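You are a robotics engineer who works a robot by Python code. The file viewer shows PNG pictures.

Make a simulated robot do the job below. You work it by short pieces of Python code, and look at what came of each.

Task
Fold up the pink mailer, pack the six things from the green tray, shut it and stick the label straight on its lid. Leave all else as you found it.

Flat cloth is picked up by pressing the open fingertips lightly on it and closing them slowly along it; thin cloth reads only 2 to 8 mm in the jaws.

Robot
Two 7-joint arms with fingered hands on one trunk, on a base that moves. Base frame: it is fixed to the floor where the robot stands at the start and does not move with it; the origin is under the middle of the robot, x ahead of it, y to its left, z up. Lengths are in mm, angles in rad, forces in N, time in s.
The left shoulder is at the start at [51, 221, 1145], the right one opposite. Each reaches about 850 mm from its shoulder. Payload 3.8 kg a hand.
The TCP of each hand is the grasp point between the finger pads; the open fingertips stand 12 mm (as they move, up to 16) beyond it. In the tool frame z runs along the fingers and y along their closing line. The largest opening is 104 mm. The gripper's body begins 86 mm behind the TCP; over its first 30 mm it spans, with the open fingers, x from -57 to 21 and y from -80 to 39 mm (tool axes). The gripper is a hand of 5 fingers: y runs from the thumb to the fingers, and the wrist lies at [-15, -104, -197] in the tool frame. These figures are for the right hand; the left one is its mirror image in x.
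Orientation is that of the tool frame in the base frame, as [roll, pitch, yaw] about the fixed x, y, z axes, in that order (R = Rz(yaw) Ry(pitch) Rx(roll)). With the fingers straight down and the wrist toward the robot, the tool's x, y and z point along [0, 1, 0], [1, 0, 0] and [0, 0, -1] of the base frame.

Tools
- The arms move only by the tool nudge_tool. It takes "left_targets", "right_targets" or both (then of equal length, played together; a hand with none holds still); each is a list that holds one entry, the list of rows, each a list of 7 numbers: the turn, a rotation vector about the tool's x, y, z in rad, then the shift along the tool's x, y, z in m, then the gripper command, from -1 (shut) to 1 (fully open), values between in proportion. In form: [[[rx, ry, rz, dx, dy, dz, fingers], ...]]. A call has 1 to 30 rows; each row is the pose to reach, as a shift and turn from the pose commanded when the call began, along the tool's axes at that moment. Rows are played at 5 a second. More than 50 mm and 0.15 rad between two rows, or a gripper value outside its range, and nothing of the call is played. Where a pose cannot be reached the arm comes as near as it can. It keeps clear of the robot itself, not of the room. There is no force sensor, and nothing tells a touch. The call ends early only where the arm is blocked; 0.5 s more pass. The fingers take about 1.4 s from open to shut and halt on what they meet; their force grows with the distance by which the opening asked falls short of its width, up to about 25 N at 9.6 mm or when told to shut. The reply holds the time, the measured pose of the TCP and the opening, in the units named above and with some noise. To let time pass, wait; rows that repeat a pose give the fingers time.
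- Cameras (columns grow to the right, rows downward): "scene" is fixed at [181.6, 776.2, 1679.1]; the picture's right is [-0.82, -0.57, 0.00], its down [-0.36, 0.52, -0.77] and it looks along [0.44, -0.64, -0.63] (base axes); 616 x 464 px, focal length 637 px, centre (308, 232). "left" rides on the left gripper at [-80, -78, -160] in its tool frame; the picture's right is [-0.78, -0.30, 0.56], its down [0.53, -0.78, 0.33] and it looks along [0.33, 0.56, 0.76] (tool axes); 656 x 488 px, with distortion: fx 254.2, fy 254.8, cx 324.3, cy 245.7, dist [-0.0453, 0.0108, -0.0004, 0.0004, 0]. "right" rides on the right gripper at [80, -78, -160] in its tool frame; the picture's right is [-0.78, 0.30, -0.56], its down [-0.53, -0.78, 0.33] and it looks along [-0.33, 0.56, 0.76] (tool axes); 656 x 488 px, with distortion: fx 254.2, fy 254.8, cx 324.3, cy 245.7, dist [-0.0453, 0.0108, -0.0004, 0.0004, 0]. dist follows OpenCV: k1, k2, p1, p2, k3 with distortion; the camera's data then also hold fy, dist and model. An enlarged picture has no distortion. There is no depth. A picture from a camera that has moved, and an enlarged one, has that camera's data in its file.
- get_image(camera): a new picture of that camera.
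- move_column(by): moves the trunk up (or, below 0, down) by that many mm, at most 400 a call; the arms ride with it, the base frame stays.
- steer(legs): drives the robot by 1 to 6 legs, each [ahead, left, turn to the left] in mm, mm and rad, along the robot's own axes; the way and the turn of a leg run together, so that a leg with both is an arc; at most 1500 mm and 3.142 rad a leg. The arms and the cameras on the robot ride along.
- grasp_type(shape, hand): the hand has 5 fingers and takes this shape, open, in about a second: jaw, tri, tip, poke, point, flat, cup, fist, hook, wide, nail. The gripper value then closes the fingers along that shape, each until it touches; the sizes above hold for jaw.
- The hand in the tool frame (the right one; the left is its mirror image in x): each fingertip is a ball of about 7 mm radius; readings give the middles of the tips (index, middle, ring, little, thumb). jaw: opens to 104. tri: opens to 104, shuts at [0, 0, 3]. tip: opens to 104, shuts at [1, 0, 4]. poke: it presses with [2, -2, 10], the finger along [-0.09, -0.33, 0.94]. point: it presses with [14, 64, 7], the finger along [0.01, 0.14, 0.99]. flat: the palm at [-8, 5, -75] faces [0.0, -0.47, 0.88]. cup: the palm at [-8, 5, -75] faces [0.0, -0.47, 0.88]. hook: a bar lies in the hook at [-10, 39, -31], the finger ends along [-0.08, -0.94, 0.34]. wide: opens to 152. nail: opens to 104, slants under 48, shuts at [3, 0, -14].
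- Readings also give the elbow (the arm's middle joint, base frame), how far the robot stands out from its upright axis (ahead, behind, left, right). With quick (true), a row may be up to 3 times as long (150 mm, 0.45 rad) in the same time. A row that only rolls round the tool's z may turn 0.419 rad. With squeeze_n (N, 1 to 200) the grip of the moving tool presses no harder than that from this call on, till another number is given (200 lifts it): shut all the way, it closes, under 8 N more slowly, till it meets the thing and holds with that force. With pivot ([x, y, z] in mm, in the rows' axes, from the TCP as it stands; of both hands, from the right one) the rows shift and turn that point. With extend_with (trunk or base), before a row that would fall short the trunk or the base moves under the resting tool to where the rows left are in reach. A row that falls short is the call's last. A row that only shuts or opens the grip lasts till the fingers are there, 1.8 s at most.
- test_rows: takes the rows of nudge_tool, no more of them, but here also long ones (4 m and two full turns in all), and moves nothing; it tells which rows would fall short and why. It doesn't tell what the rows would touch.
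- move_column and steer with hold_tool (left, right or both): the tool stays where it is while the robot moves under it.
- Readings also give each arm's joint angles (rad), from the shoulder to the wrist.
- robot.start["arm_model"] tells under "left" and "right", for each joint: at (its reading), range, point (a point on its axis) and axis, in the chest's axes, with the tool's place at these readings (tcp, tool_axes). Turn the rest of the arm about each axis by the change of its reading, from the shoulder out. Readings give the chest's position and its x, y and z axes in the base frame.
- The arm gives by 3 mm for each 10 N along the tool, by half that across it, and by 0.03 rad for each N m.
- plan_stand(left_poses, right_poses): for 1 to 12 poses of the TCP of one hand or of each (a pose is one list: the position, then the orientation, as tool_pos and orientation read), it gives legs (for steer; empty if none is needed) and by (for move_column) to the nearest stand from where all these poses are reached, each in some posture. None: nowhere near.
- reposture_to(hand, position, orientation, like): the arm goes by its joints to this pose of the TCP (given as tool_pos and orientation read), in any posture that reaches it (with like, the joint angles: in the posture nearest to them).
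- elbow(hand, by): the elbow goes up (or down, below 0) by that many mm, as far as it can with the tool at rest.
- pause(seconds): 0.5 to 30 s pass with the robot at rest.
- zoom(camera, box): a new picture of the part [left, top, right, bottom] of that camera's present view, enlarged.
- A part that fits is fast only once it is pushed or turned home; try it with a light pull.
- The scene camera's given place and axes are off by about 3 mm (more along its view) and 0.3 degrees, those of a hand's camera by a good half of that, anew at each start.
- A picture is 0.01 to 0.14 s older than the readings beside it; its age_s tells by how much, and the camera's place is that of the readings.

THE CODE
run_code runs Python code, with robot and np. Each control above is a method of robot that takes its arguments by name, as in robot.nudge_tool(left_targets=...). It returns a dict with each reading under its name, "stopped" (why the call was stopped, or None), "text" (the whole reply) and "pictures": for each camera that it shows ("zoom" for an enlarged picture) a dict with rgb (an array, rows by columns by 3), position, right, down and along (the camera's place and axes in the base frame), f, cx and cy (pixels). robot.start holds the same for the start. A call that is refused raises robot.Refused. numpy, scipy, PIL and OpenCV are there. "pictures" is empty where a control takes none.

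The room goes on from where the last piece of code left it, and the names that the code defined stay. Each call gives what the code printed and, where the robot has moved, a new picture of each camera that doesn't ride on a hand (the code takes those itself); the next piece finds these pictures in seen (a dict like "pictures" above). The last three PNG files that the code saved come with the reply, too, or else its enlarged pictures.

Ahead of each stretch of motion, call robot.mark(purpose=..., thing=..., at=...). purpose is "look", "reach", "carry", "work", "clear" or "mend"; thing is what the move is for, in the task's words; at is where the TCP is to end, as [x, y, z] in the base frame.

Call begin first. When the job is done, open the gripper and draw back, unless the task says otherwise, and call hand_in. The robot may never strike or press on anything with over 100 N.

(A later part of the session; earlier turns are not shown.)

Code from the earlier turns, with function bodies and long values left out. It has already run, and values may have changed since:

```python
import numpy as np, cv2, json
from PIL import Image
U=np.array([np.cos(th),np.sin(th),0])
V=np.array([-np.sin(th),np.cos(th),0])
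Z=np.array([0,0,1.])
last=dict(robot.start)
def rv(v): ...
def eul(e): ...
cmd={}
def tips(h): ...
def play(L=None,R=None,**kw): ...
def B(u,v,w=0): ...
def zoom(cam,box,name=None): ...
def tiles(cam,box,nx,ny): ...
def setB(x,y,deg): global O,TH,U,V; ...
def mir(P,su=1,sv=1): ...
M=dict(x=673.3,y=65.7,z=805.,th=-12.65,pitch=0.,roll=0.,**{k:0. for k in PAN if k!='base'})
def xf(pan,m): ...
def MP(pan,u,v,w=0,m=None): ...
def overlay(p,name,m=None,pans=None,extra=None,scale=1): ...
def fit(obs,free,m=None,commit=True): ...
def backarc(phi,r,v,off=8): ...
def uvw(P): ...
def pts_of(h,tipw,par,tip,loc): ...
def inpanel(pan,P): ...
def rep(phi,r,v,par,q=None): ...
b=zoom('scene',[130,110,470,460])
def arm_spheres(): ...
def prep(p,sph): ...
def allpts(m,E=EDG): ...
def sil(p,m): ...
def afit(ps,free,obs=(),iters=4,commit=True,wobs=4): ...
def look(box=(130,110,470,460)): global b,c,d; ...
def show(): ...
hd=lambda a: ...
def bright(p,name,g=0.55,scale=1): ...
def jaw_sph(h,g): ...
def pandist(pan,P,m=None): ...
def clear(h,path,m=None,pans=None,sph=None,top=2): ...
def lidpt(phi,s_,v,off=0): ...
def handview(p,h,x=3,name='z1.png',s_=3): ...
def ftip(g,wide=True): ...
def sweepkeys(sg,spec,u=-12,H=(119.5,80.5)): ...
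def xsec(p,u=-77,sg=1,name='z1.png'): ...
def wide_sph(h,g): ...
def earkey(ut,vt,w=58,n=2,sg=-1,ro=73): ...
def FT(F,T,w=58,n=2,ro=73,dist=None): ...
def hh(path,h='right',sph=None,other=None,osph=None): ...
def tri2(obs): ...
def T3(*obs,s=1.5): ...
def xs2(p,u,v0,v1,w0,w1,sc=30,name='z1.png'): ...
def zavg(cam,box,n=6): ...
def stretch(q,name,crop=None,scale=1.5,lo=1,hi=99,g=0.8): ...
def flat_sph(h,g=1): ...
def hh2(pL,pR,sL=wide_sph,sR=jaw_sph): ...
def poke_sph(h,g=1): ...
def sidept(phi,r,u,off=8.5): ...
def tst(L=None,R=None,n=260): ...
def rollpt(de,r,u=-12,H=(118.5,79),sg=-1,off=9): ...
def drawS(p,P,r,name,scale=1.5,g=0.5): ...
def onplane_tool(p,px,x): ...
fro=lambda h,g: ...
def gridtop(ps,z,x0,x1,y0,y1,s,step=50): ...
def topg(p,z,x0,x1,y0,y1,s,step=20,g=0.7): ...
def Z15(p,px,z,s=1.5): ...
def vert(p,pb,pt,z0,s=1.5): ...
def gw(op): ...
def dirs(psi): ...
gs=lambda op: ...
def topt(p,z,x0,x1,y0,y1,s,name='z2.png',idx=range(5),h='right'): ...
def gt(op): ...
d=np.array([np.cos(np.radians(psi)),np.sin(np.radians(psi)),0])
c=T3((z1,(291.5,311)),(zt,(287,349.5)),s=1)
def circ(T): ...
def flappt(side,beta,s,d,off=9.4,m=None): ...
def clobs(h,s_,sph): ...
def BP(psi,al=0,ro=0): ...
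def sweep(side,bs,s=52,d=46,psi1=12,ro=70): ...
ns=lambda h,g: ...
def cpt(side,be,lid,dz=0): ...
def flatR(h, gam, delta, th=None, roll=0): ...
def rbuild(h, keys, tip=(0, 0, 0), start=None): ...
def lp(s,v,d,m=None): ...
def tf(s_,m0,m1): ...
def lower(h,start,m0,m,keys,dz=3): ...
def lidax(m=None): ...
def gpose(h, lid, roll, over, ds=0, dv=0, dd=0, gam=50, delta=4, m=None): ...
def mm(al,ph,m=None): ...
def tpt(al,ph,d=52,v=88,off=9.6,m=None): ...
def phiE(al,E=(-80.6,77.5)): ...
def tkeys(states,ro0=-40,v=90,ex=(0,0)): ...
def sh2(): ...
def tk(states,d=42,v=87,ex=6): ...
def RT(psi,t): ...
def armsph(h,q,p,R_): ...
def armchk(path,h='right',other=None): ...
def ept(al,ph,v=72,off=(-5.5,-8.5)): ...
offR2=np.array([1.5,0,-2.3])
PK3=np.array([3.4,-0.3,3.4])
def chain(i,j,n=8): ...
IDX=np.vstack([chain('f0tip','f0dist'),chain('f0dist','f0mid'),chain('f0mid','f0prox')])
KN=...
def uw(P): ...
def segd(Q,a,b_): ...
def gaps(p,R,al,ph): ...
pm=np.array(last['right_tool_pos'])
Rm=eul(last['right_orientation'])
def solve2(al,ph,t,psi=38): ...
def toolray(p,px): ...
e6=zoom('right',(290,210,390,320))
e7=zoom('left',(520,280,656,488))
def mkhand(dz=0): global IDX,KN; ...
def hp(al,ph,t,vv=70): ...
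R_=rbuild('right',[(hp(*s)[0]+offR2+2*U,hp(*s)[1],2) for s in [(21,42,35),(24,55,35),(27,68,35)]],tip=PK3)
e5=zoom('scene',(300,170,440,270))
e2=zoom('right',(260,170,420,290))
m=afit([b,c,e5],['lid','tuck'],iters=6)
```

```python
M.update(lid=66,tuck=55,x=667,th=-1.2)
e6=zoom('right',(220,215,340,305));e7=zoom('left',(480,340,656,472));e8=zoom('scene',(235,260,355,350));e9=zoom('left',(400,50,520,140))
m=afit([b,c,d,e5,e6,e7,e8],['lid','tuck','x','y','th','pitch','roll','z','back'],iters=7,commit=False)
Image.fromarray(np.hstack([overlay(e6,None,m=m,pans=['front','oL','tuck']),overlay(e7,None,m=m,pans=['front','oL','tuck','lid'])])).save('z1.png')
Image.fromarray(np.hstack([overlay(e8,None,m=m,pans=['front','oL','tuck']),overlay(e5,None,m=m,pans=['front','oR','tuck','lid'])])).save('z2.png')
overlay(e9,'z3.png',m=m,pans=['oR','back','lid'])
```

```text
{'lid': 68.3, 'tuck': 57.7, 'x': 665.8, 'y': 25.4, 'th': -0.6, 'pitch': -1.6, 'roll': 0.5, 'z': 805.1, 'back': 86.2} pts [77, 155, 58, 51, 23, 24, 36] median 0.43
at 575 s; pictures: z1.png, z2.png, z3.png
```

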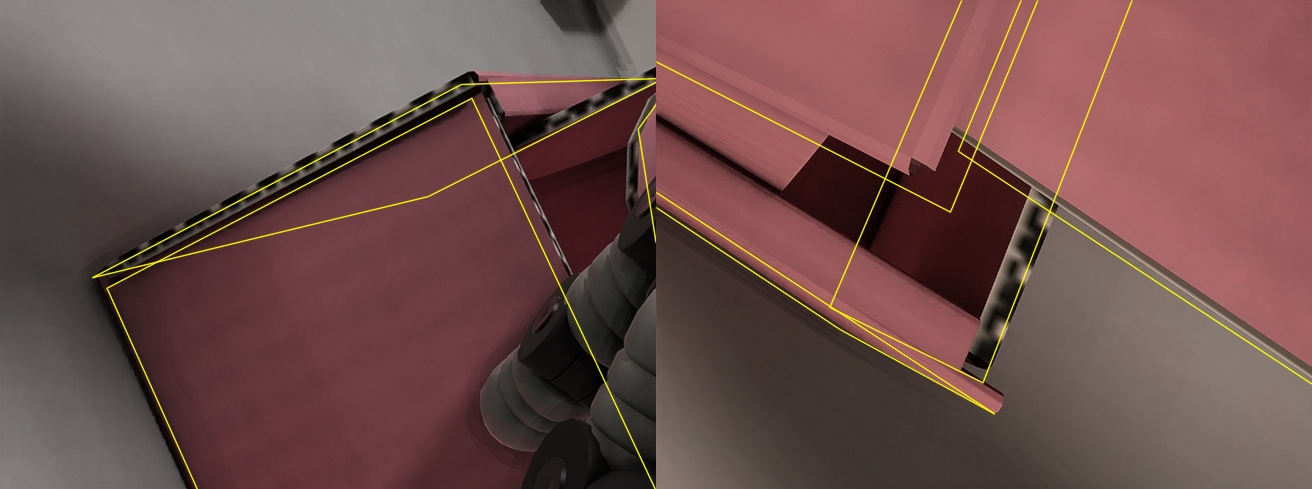

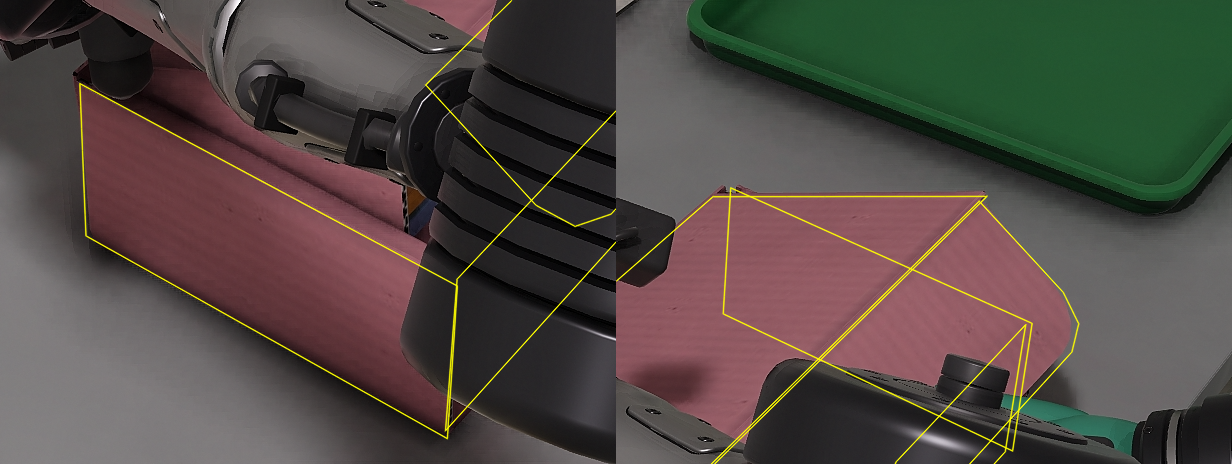

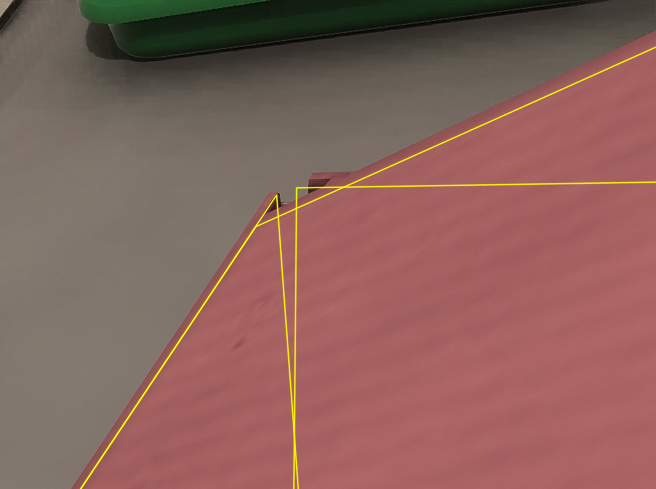

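```python
obs=[(e7,'lid',(311,112.5,0),(264,166)),(e7,'tuck',(311,107.5,0),(296,132)),(e7,'front',(-156.5,120,0),(316,362)),(e6,'front',(-156.5,120,0),(486,94))]
m=afit([b,c,d,e5,e6,e7,e8,e9],['lid','tuck','x','y','th','back','front'],obs=obs,iters=7,commit=False)
m2=afit([b,c,d,e5,e6,e7,e8,e9],['lid','tuck','x','y','th','back','front','pitch','roll','z'],obs=obs,iters=7,commit=False)
M.update(m);setB(M['x'],M['y'],M['th'])
pm=np.array(last['right_tool_pos']);Rm=eul(last['right_orientation'])
al=180-M['lid']-M['back'];print(al,gaps(pm,Rm,al,M['tuck']).round(1),uvw(tips('right')[0]),uvw(tips('left')[0]))
for q in (m,m2): print(uvw(MP('tuck',384,60,0,q)).round(1),uvw(MP('tuck',311,60,0,q)).round(1),uvw(MP('lid',157,60,0,q)).round(1),uvw(MP('front',-156.5,60,0,q)).round(1))
```

```text
{'lid': 70.1, 'tuck': 56.2, 'x': 664.1, 'y': 24.7, 'th': -0.7, 'back': 85.3, 'front': 91.5} pts [76, 158, 60, 43, 28, 24, 37, 32] median 0.67
{'lid': 68.8, 'tuck': 57.7, 'x': 665.3, 'y': 25.3, 'th': -0.6, 'back': 85.8, 'front': 91.9, 'pitch': -1.3, 'roll': 0.6, 'z': 805.3} pts [77, 153, 58, 52, 27, 22, 37, 33] median 0.56
24.568698496435957 [-1.9 13.  73.  -2.7  0.  72.6 22.5] [-109.839   71.787   69.028] [ 64.379 118.055  82.241]
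[-116.3   60.   101.7] [-54.1  60.  139.9] [85.  60.  75.8] [-75.9  60.   76.4]
[-117.    59.3  100.8] [-56.3  59.1 141.3] [83.4 60.1 78.7] [-76.1  59.7  75.5]
at 575 s; pictures: none, as the robot has not moved
```

```python
def solve3(al,ph,t,dk=49,psi=38,vv=72):
    R=RT(psi,t);m=mm(al,ph);kc=np.array([-11.5,32,-38.5])
    n=MP('tuck',340,0,-1,m)-MP('tuck',340,0,0,m)
    p=MP('tuck',311+dk,0,-9.7,m)-R@kc
    for it in range(4): p=p-n*gaps(p,R,al,ph)[3]
    p=p+V*(vv-uvw(p+R@PK3)[1]);return p,R,gaps(p,R,al,ph)
for s in [(24.6,56,35),(27,68,35),(29,79,34)]:
    p,R,g=solve2(*s);print(s,'tip',uvw(p+R@PK3).round(1),g.round(1),uvw(MP('tuck',384,60,0,mm(*s[:2]))).round(1))
for s in [(29,79,34,49),(30,88,28,47),(31,96,22,46),(31,103,18,46),(26,102,19,46),(22,100,20,46),(20,98,20,46)]:
    p,R,g=solve3(*s);print(s,'tip',uvw(p+R@PK3).round(1),g.round(1),uvw(MP('tuck',384,60,0,mm(*s[:2]))).round(1))
print(uvw(cmd['right']['p']+cmd['right']['R']@PK3))
```

```text
(24.6, 56, 35) tip [-112.9   63.2   71.2] [ 0.  12.  73.   0.   0.  73.  25.3] [-116.4   60.   102. ]
(27, 68, 35) tip [-102.8   63.2   67.3] [ 0.  12.  73.   0.   0.  72.1 15.2] [-106.2   60.    98. ]
(29, 79, 34) tip [-92.8  63.2  65.3] [ 0.  12.  73.   0.   7.  49.1  5.2] [-95.4  60.   94.8]
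(29, 79, 34, 49) tip [-92.7  72.   65.4] [-0.1 12.  73.   0.   7.  49.   5.1] [-95.4  60.   94.8]
(30, 88, 28, 47) tip [-91.1  72.   65.2] [ 4.  10.  73.   0.   7.  47.   3.5] [-85.8  60.   91.3]
(31, 96, 22, 46) tip [-91.5  72.   66.8] [10.7  9.  73.  -0.  23.  38.7  3.9] [-76.5  60.   89.5]
(31, 103, 18, 46) tip [-91.6  72.   65.3] [17.5  9.  73.   0.  23.  39.1  4. ] [-68.2  60.   86.3]
(26, 102, 19, 46) tip [-94.6  72.   51.6] [19.4  9.  73.   0.  23.  39.3  7. ] [-69.7  60.   73.2]
(22, 100, 20, 46) tip [-96.7  72.   40.7] [20.1  9.  73.   0.  23.  39.3  2.7] [-71.6  60.   62.8]
(20, 98, 20, 46) tip [-98.7  72.   35.7] [20.1  9.  73.   0.  23.  39.3 -0.3] [-73.5  60.   57.8]
[-106.857   73.398   65.226]
at 575 s; pictures: none, as the robot has not moved
```

```python
ks=[]
for s in [(27,68,35),(29,79,32)]:
    p,R,g=solve2(*s);tp=uvw(p+R@PK3);ks.append((B(tp[0],72,tp[2])+offR2+3.5*U-1.5*Z,R,2))
p,R,g=solve3(30,88,24,47);ks.append((p+R@PK3+offR2+3.5*U-1.5*Z,R,2))
for k in ks: print(uvw(k[0]).round(1))
R_=rbuild('right',ks,tip=PK3);armchk(R_[1::2])
play(None,R_);look();M['lid']=64;M['tuck']=86
def fitT(free=['lid','tuck','x','y','th','back'],commit=True):
    global e5,e6,e7,e8,e9
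    e5=zoom('scene',(300,170,440,270));e6=zoom('right',(200,190,360,310));e7=zoom('left',(480,320,656,452));e8=zoom('scene',(235,260,355,350));e9=zoom('left',(400,50,520,140))
    m=afit([b,c,d,e5,e6,e7,e8,e9],free,iters=7,commit=commit)
    Image.fromarray(np.hstack([overlay(e6,None,m=m,pans=['front','tuck']),overlay(e7,None,m=m,pans=['front','oL','tuck','lid'])])).save('z1.png')
    Image.fromarray(np.hstack([overlay(c,None,m=m,pans=['lid','tuck','front','oL']),overlay(d,None,m=m,pans=['lid','tuck','front'])])).save('z2.png')
    Image.fromarray(np.hstack([overlay(e8,None,m=m,pans=['front','oL','tuck']),overlay(e5,None,m=m,pans=['front','oR','tuck','lid'])])).save('z3.png')
    pm=np.array(last['right_tool_pos']);Rm=eul(last['right_orientation']);al=180-m['lid']-m['back']
    print('alpha',round(al,1),'gaps',gaps(pm,Rm,al,m['tuck']).round(1),'R',uvw(tips('right')[0]).round(1),'L',uvw(tips('left')[0]).round(1),'edge',uvw(MP('tuck',384,60,0,m)).round(1))
fitT()
```

```text
[-97.8  72.   63.5]
[-89.1  72.   62.3]
[-90.   72.   62.4]
0 0.0 [ 1.73  0.36 -2.06  2.05  0.06 -1.21  1.51] 95 cam hand elb [ 413. -275. 1134.]
1 0.0 [ 1.74  0.37 -2.04  2.02  0.13 -1.14  1.49] 89 cam hand elb [ 413. -277. 1139.]
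2 0.0 [ 1.78  0.38 -2.    1.99  0.33 -1.04  1.42] 85 cam hand elb [ 411. -282. 1151.]
NOTE ["right joints allow a turn about the tool's z of: [2.094, -1.047]"]
left pos [729.5 145.8 885.7] par [-35.9   2.4 -10. ] dev [-0.   0.1  9.6] [-0.005 -0.006  0.002] open 0.0 q [ 2.04  0.51 -2.38  1.24 -0.54  0.47  2.69]
right pos [574.6  95.1 874.1] par [ 34.8  19.9 -14.6] dev [-1.1 -0.3  2.6] [ 0.004 -0.008  0.002] open 0.0 q [ 1.78  0.39 -2.    2.    0.32 -1.05  1.42]
{'lid': 68.6, 'tuck': 94.5, 'x': 665.9, 'y': 23.0, 'th': 0.4, 'back': 83.6} pts [75, 153, 57, 41, 38, 22, 32, 33] median 0.75
alpha 27.8 gaps [ 9.9  5.  73.   4.3 23.  32.4  3.8] R [-90.8  74.3  66.2] L [ 52.5 125.6  84.3] edge [-76.6  60.   80.9]
at 577 s; pictures: scene, z1.png, z2.png, z3.png
```

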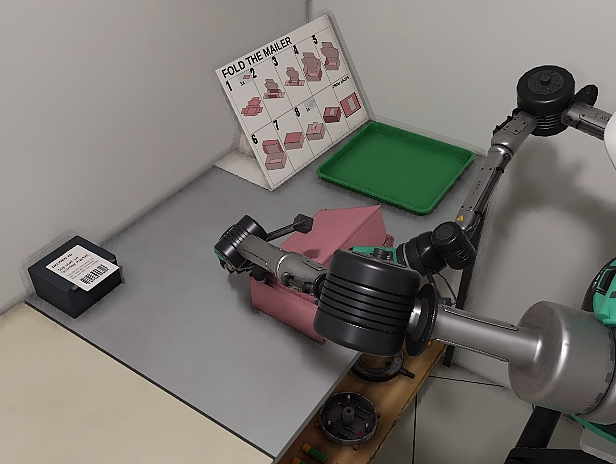

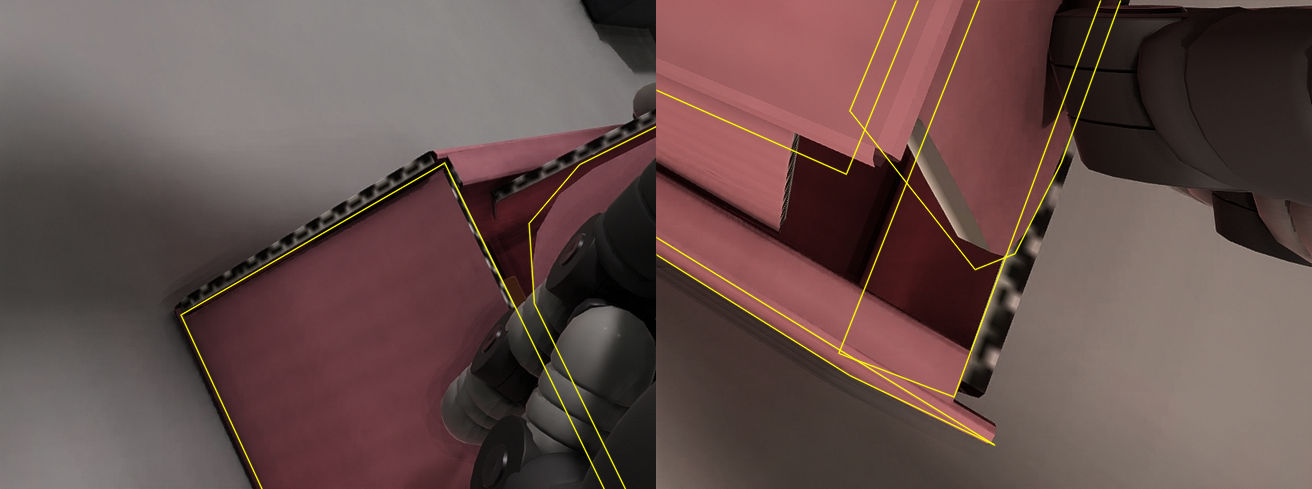

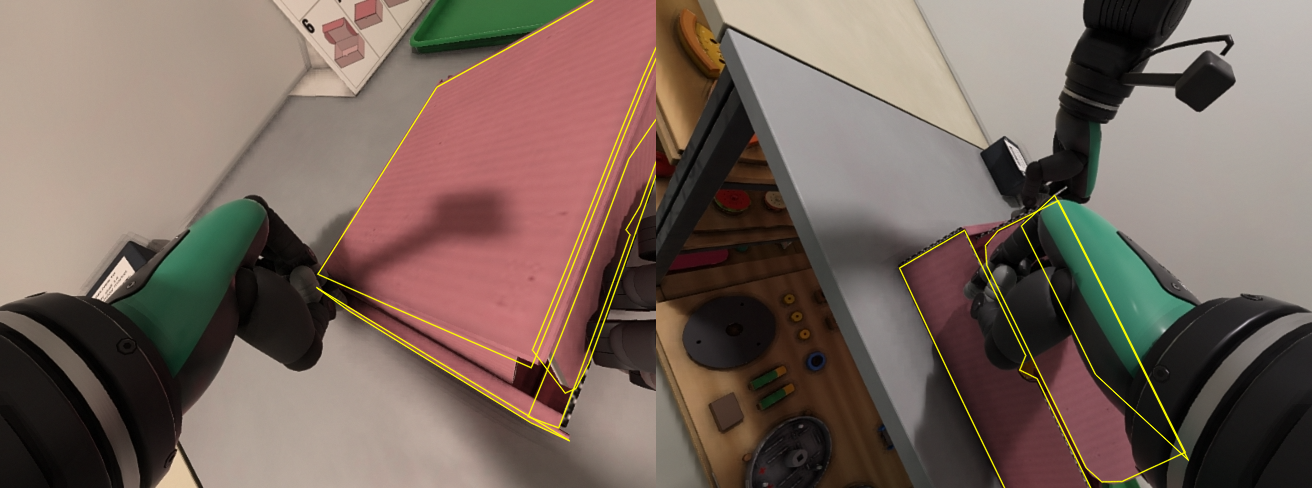

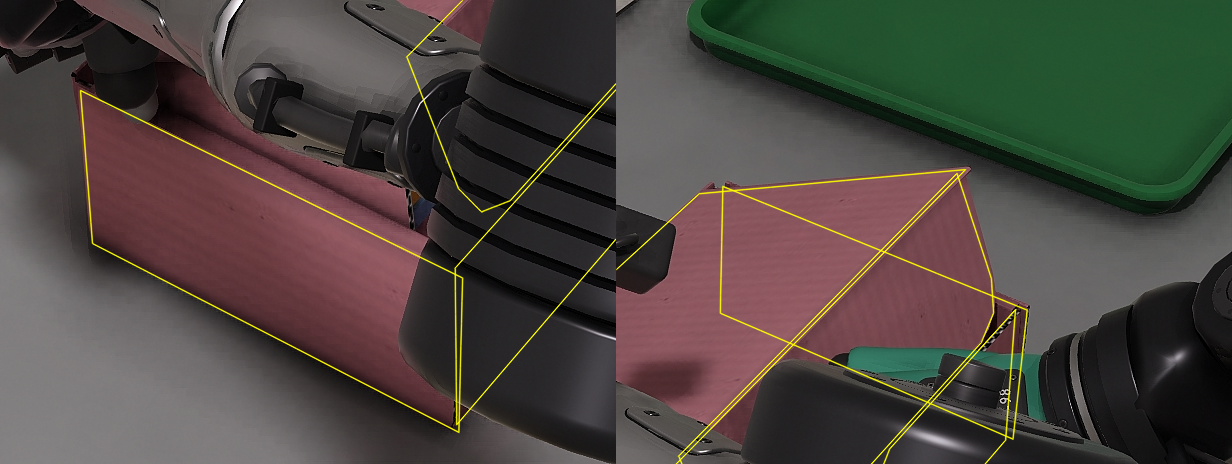

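```python
print(last['left_fingertips'][0],last['right_fingertips'])
obs=[(e7,'lid',(311,112.5,0),(228,160)),(e7,'front',(-156.5,120,0),(316,392)),(e6,'front',(-156.5,120,0),(450,160)),(e7,'tuck',(364,107.5,0),(318,243)),(e7,'tuck',(378,101.5,0),(353,255))]
m2=afit([b,c,d,e5,e6,e7,e8,e9],['lid','tuck','x','y','th','back','front','pitch','roll','z'],obs=obs,iters=7,commit=False)
def inbox(P,m): R,t=xf('base',m);return (np.array(P)-t)@R
print('L',inbox(tips('left')[0],m2).round(1),'R',inbox(tips('right')[0],m2).round(1),'edge',inbox(MP('tuck',384,60,0,m2),m2).round(1),inbox(MP('front',-156.5,60,0,m2),m2).round(1),inbox(MP('lid',157,60,0,m2),m2).round(1))
e1=zoom('left',(270,230,390,320));e3=zoom('scene',(240,255,290,293));e4=zoom('right',(380,390,510,488));e10=zoom('scene',(360,215,410,253))
bright(e1,'z1.png');Image.fromarray(np.hstack([e3['rgb'],e10['rgb']])).save('z2.png')
Image.fromarray(np.hstack([overlay(e4,None,m=m2,pans=['front','tuck']),overlay(e7,None,m=m2,pans=['front','oL','tuck','lid'])])).save('z3.png')
```

```text
[-5.1, -11.5, -3.2] [[2.0, -0.1, 2.6], [-10.2, -4.2, -47.0], [-24.9, -8.0, -55.3], [-36.9, -9.3, -62.1], [5.9, -2.9, -41.5]]
{'lid': 66.3, 'tuck': 96.5, 'x': 668.2, 'y': 23.5, 'th': 0.5, 'back': 84.6, 'front': 89.9, 'pitch': -1.8, 'roll': 0.3, 'z': 804.3} pts [83, 150, 61, 56, 30, 19, 34, 31] median 0.51
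L [ 52.9 125.5  82.7] R [-90.9  74.3  69.5] edge [-75.3  60.   83.8] [-78.1  60.   76.5] [85.9 60.  75.8]
at 577 s; pictures: z1.png, z2.png, z3.png
```

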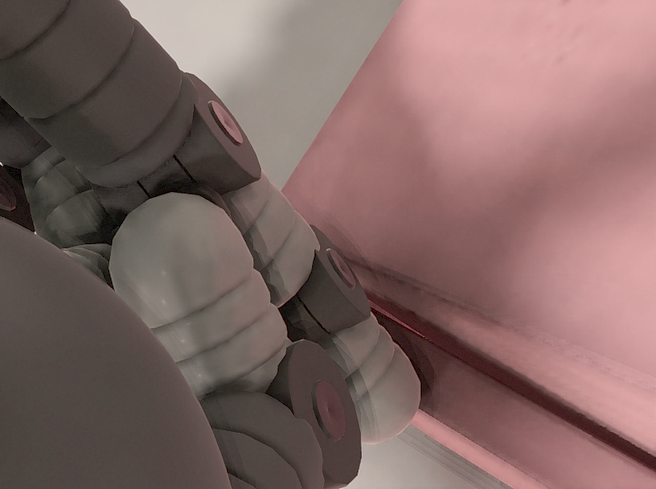

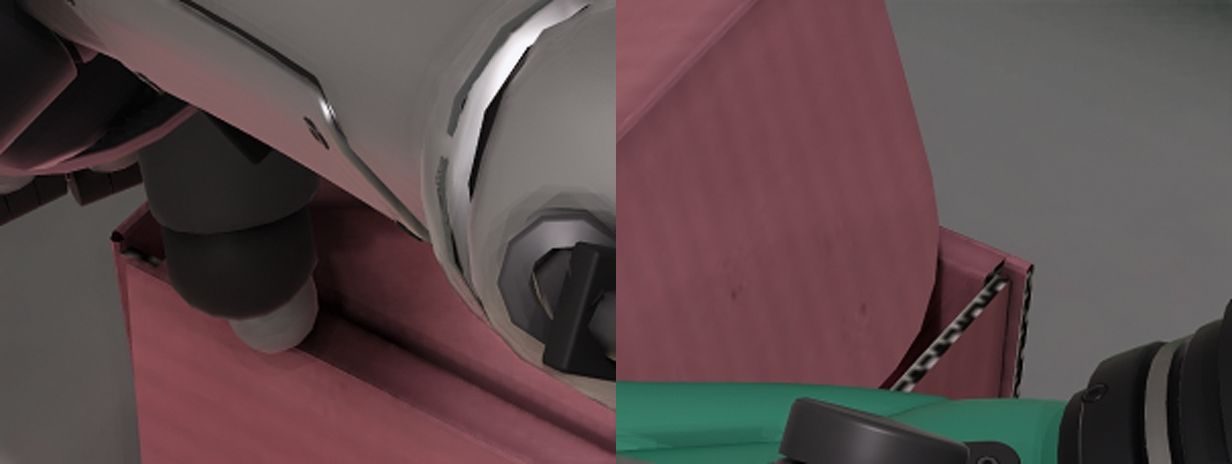

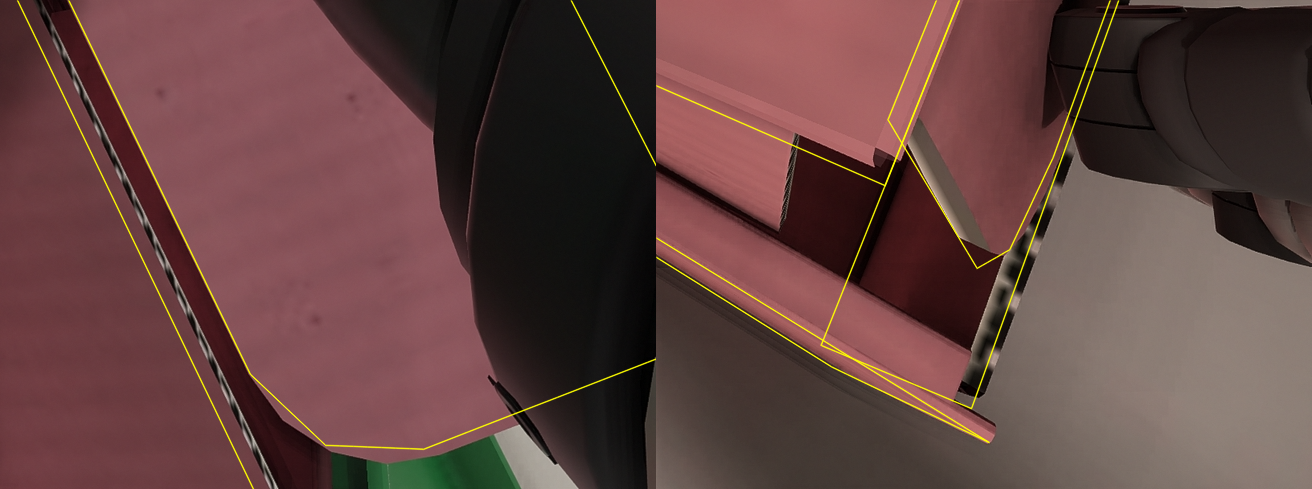

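```python
c0=cmd['right'];t0=c0['p']+c0['R']@PK3;print(uvw(t0))
R_=rbuild('right',[(t0-1.0*U+3*Z,RT(38,15),3),(t0-3*U-18*Z,RT(38,15),4)],tip=PK3)
cl=cmd['left'];tl=np.array([-3,-6,0.]);tl0=cl['p']+cl['R']@tl
RL=cl['R']@rv([np.radians(8),0,0]);print('finger axis',(cl['R']@[0.09,-0.33,0.94]).round(2),(RL@[0.09,-0.33,0.94]).round(2),(cl['R']@rv([-np.radians(8),0,0])@[0.09,-0.33,0.94]).round(2))
RL=cl['R']@rv([-np.radians(9),0,0])
L_=rbuild('left',[(tl0-4*V+0.5*Z,RL,2),(None,None,5)],tip=tl)
print(tst(L_,R_));hh2(L_[::2],R_[::2],poke_sph,poke_sph)
dv=np.array(last['right_tool_pos'])-c0['p']
for s,st in zip([R_[2],R_[-1]],[(28.5,103),(21,99)]): print(gaps(s['p']+dv,s['R'],*st).round(1),uvw(MP('tuck',384,60,0,mm(*st))).round(1))
clear('left',L_[1:3],pans=['lid','flL'],sph=poke_sph)
```

```text
[-90.318  75.508  62.413]
finger axis [-0.29  0.11 -0.95] [-0.39  0.2  -0.9 ] [-0.18  0.03 -0.98]
every row is in reach
0 73 cam f1kn | 1 65 cam f0kn | 2 69 cam palm1 | 3 79 cam palm1 | 
[18.7  4.  73.   0.6 23.  30.7  4.8] [-66.2  60.   79.4]
[16.7  4.  73.  -4.4 23.  31.3  4.3] [-70.3  60.   60.1]
0 [ 65. 118.  73.] [(-6, 'flL', 'f0tip'), (-5, 'lid', 'f0dist')] low 867 f0tip
1 [ 65. 118.  73.] [(-6, 'flL', 'f0tip'), (-5, 'lid', 'f0dist')] low 867 f0tip
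at 577 s; pictures: scene
```

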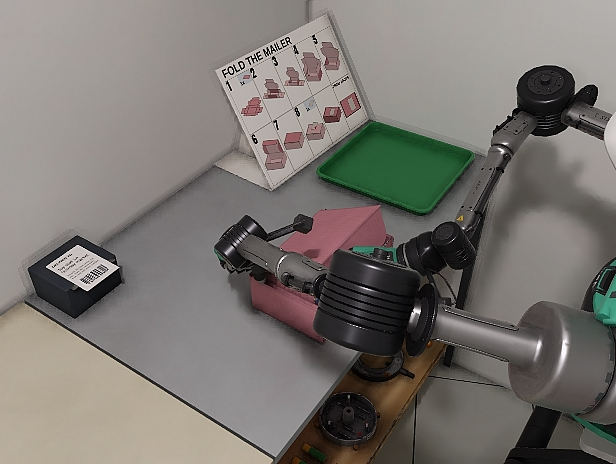

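```python
L_=rbuild('left',[(tl0-2.5*V+0.5*Z,RL,2),(None,None,1)],tip=tl)
robot.mark(purpose='work',thing='front tuck of the pink mailer',at=(t0-3*U-18*Z).round().tolist())
play(L_,R_[:3]);look();M['tuck']=103;fitT();print(last['left_fingertips'][0])
```

```text
NOTE ["left joints allow a turn about the tool's z of: [1.047, -0.175]", "right joints allow a turn about the tool's z of: [2.269, -0.524]"]
left pos [727.8 144.  889.8] par [-35.8  11.4 -10. ] dev [-1.8  0.6 12.3] [-0.005 -0.006  0.004] open 0.0 q [ 2.03  0.62 -2.34  1.39 -0.55  0.28  2.64]
right pos [573.7  96.3 877.7] par [37.5 12.5 -9.5] dev [-1.7  0.9  3.4] [ 0.002 -0.011  0.003] open 0.0 q [ 1.85  0.4  -1.98  1.96  0.58 -0.92  1.31]
{'lid': 68.0, 'tuck': 93.9, 'x': 672.6, 'y': 19.4, 'th': -0.9, 'back': 84.9} pts [51, 167, 51, 56, 17, 25, 2, 30] median 0.66
alpha 27.1 gaps [14.9  3.  73.   3.5 23.  30.1 13.7] R [-100.6   76.9   69.8] L [ 46.9 125.8  82.8] edge [-79.   60.   79.3]
[-3.0, -5.9, 1.4]
at 578 s; pictures: scene, z1.png, z2.png, z3.png
```

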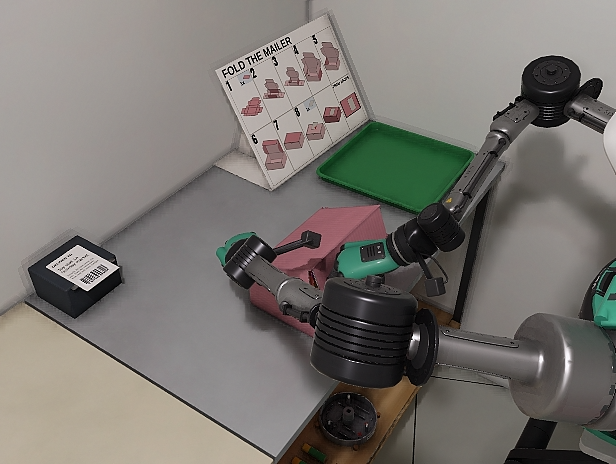

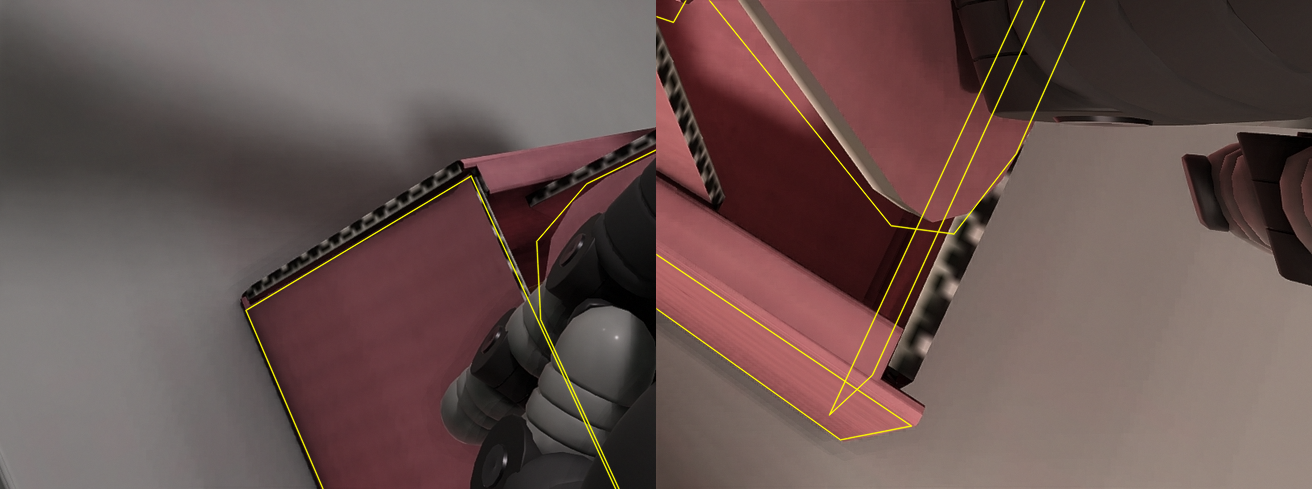

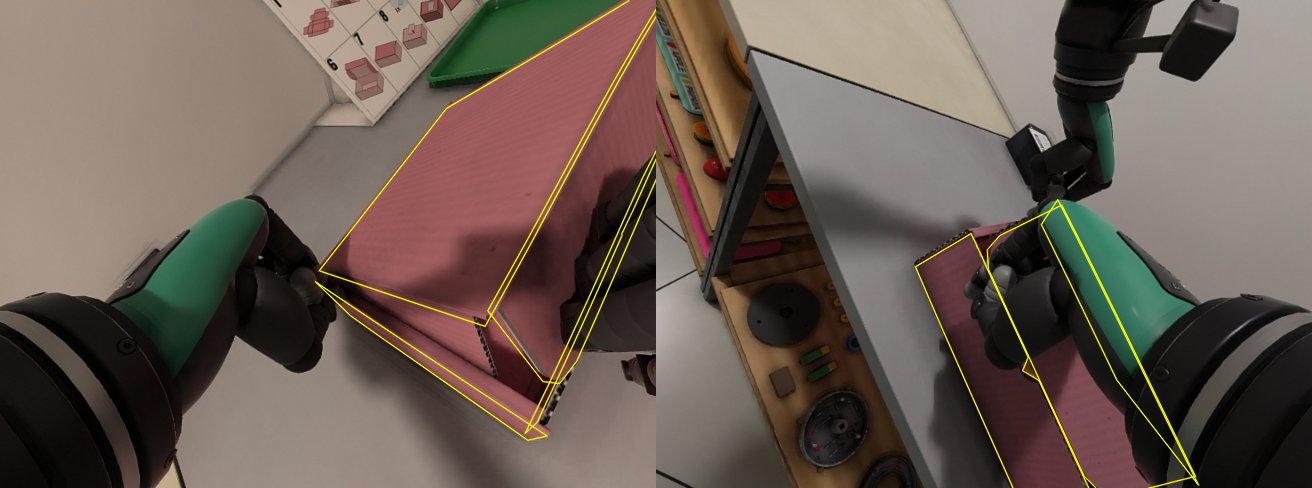

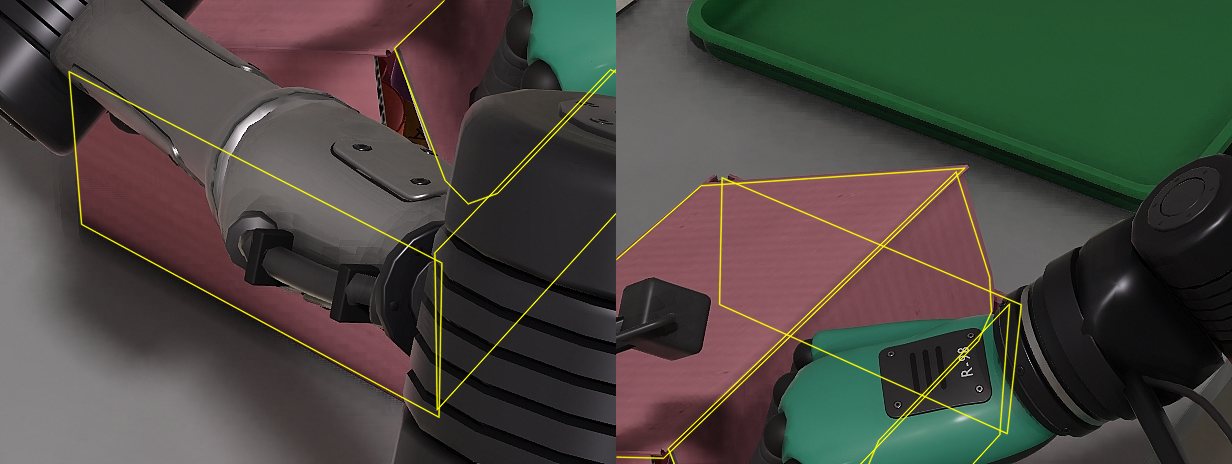

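```python
f1=zoom('left',(540,120,656,400));f2=zoom('right',(340,330,470,488));f3=zoom('scene',(320,225,390,295));f4=zoom('left',(520,350,600,410));f5=zoom('right',(300,215,380,295))
bright(f1,'z1.png');
a_=[np.array(Image.fromarray(x['rgb'])) for x in (f2,f3,f4,f5)]
print([x.shape for x in a_])
def gam(x,g=0.6): return (255*(x/255.)**g).astype(np.uint8)
def cat(ims):
    H=max(i.shape[0] for i in ims);return np.hstack([np.pad(i,((0,H-i.shape[0]),(0,0),(0,0))) for i in ims])
Image.fromarray(cat([gam(a_[0]),gam(a_[1])])).save('z2.png');Image.fromarray(cat([gam(a_[2]),gam(a_[3])])).save('z3.png')
print(last['right_fingertips'],uvw(c['position']),uvw(d['position']))
```

```text
[(489, 656, 3), (464, 616, 3), (489, 656, 3), (489, 656, 3)]
[[2.0, -0.1, 2.6], [-8.3, -3.0, -46.1], [-25.5, -8.0, -54.9], [-36.9, -9.3, -62.1], [5.9, -2.9, -41.5]] [-65.918 141.499 238.2  ] [-248.294   85.635  196.9  ]
at 578 s; pictures: z1.png, z2.png, z3.png
```

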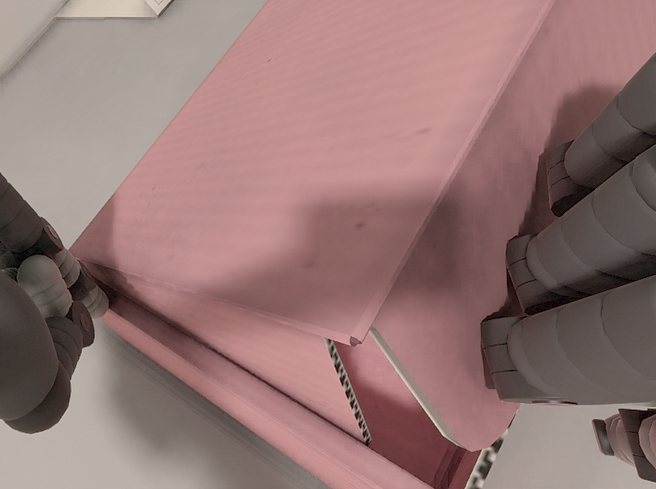

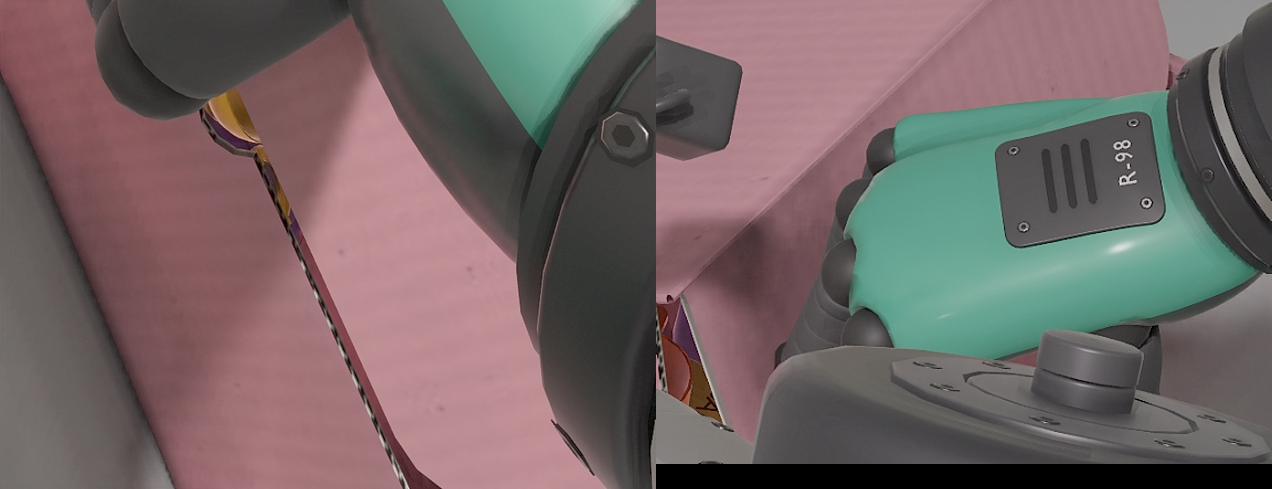

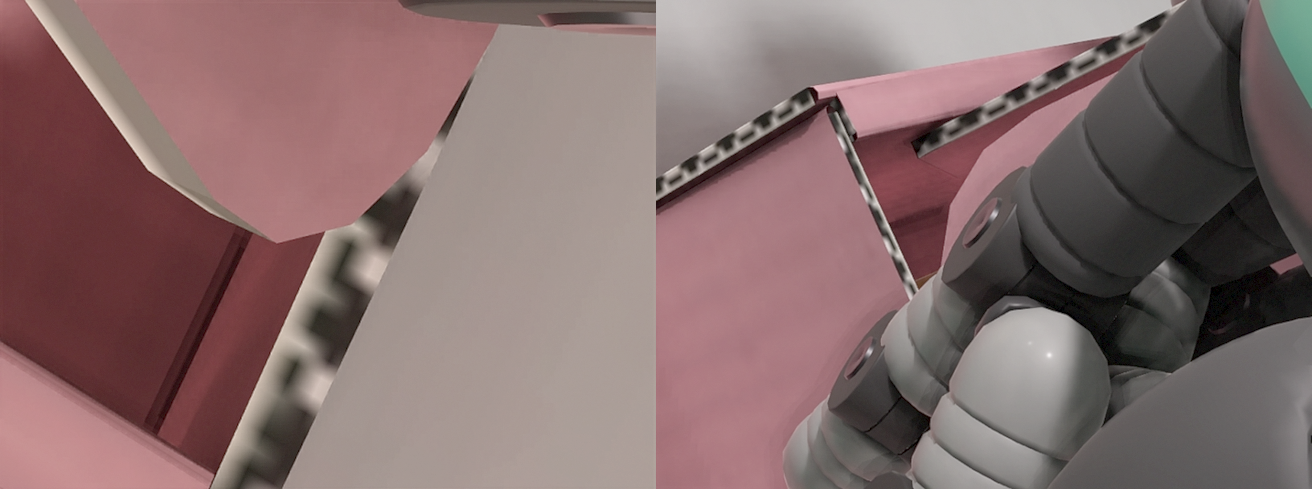

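```python
f6=zoom('left',(280,240,380,315))
obs=[(f1,'lid',(311,112.5,0),(355,340)),(f4,'tuck',(364,107.5,-1.2),(165,160)),(f4,'tuck',(378,101.5,-1.2),(278,241)),(f4,'tuck',(384,87,-1.2),(358,221)),(e7,'front',(-156.5,120,0),(243,376)),(f5,'front',(-156.5,120,0),(178,103))]
m2=afit([b,c,d,e5,e6,e7,e8,f2,f4,f5],['lid','tuck','x','y','th','back','front','pitch','roll','z'],obs=obs,iters=7,commit=False)
print('L',inbox(tips('left')[0],m2).round(1),'R',inbox(tips('right')[0],m2).round(1),'edge',inbox(MP('tuck',384,60,0,m2),m2).round(1),inbox(MP('front',-156.5,60,0,m2),m2).round(1),inbox(MP('lid',157,60,0,m2),m2).round(1))
Image.fromarray(gam(overlay(f6,None,m=m2,pans=['oL','sL','back'],extra=tips('left')[:1]))).save('z1.png')
Image.fromarray(cat([overlay(f4,None,m=m2,pans=['front','tuck']),overlay(f2,None,m=m2,pans=['front','tuck'])])).save('z2.png')
Image.fromarray(cat([overlay(e6,None,m=m2,pans=['front','tuck']),overlay(e7,None,m=m2,pans=['front','tuck','oL','sL'])])).save('z3.png')
```

```text
{'lid': 67.4, 'tuck': 97.8, 'x': 672.4, 'y': 19.7, 'th': -1.0, 'back': 85.1, 'front': 91.7, 'pitch': -0.6, 'roll': 0.6, 'z': 805.8} pts [59, 163, 50, 68, 14, 24, 36, 6, 4, 14] median 0.56
L [ 47.7 126.5  80.2] R [-99.9  77.1  69.4] edge [-74.5  60.   78.9] [-75.7  60.   76.4] [85.3 60.  75.8]
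at 578 s; pictures: z1.png, z2.png, z3.png
```

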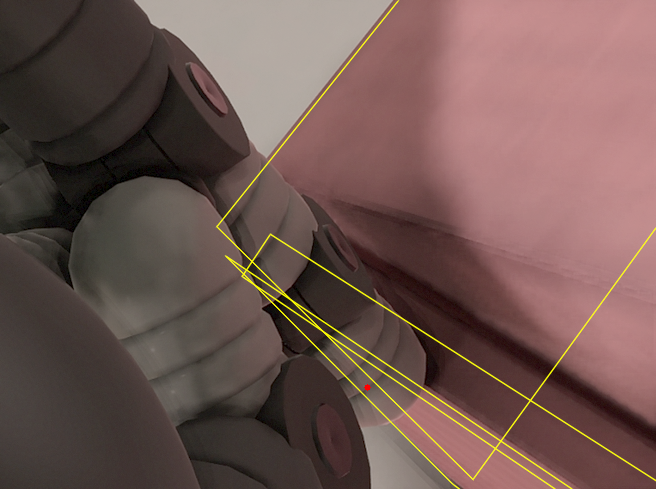

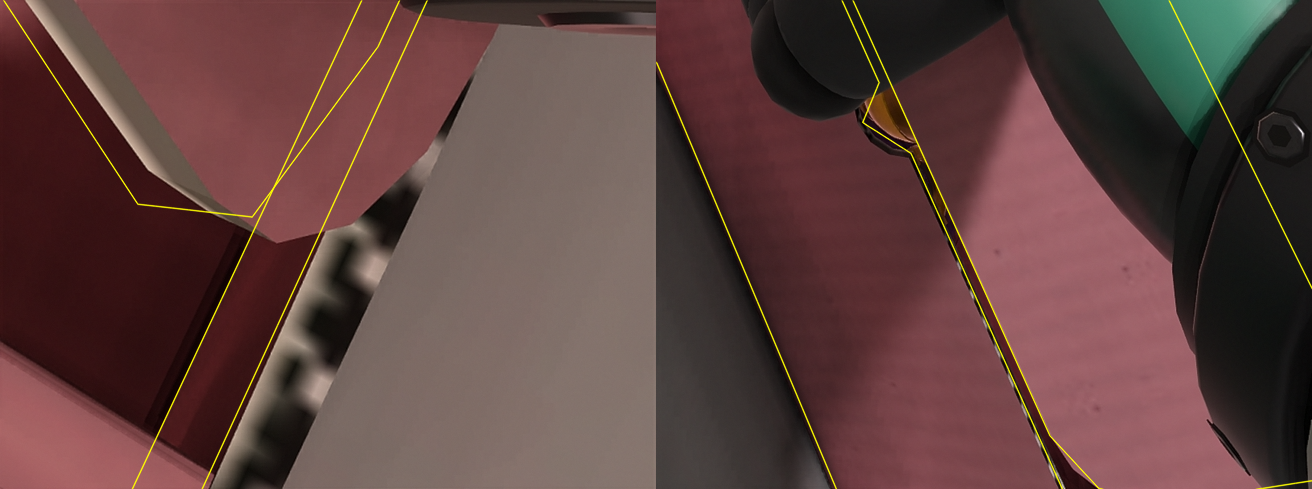

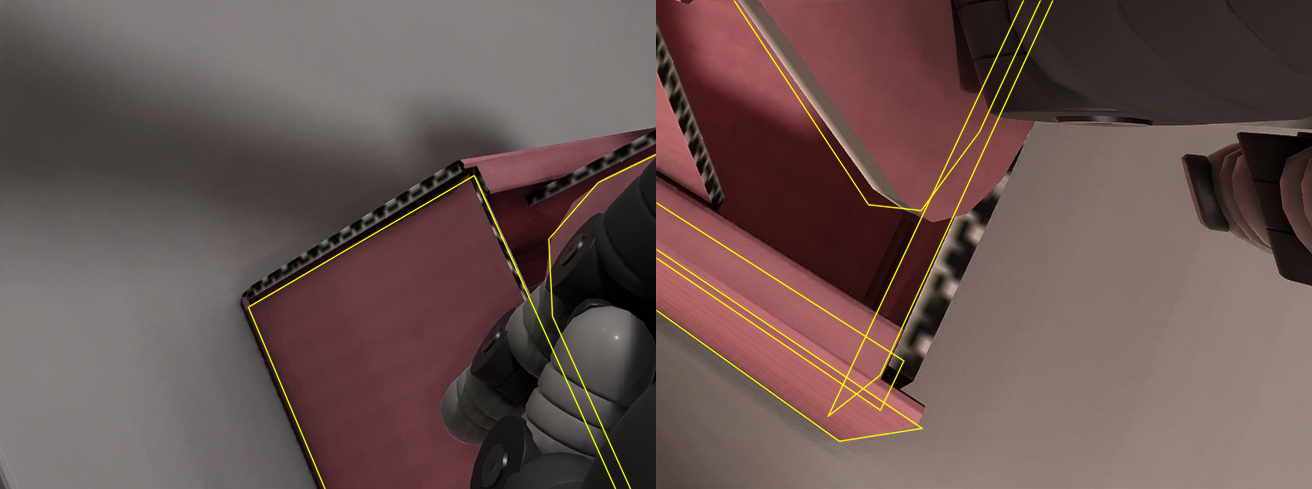

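```python
c0=cmd['right'];t0=c0['p']+c0['R']@PK3
R_=rbuild('right',[(t0+8*U+2*Z,RT(38,15),2),(t0+9*U-2*Z,None,1),(t0+6*U-18*Z,None,2)],tip=PK3)
robot.mark(purpose='work',thing='front tuck of the pink mailer',at=(t0+6*U-18*Z).round().tolist())
play(None,R_);look();M['lid']=74;M['tuck']=99;fitT();print(last['left_fingertips'][0])
f4=zoom('left',(520,340,630,422));f2=zoom('right',(340,300,470,488))
Image.fromarray(cat([gam(f4['rgb']),gam(f2['rgb'])])).save('z1.png')
```

```text
NOTE ["right joints allow a turn about the tool's z of: [2.269, -0.698]"]
left pos [728.3 143.9 889.2] par [-35.7  11.7 -10. ] dev [-1.3  0.5 11.7] [-0.007 -0.009  0.006] open 0.0 q [ 2.03  0.62 -2.34  1.39 -0.55  0.28  2.63]
right pos [578.8  95.7 860.3] par [36.2 12.5 -9.5] dev [-2.5  0.5  4. ] [ 0.002 -0.011  0.002] open 0.0 q [ 1.8   0.38 -1.98  1.92  0.54 -0.93  1.34]
{'lid': 73.4, 'tuck': 95.6, 'x': 678.9, 'y': 15.7, 'th': 0.0, 'back': 85.1} pts [57, 178, 50, 61, 18, 23, 4, 31] median 0.68
alpha 21.4 gaps [17.1  3.  73.   0.2 23.  29.9 11.7] R [-100.6   81.5   52.4] L [ 49.2 125.5  81.4] edge [-76.7  60.   62.4]
[-1.8, 0.6, 3.4]
at 580 s; pictures: scene, z2.png, z3.png, z1.png
```

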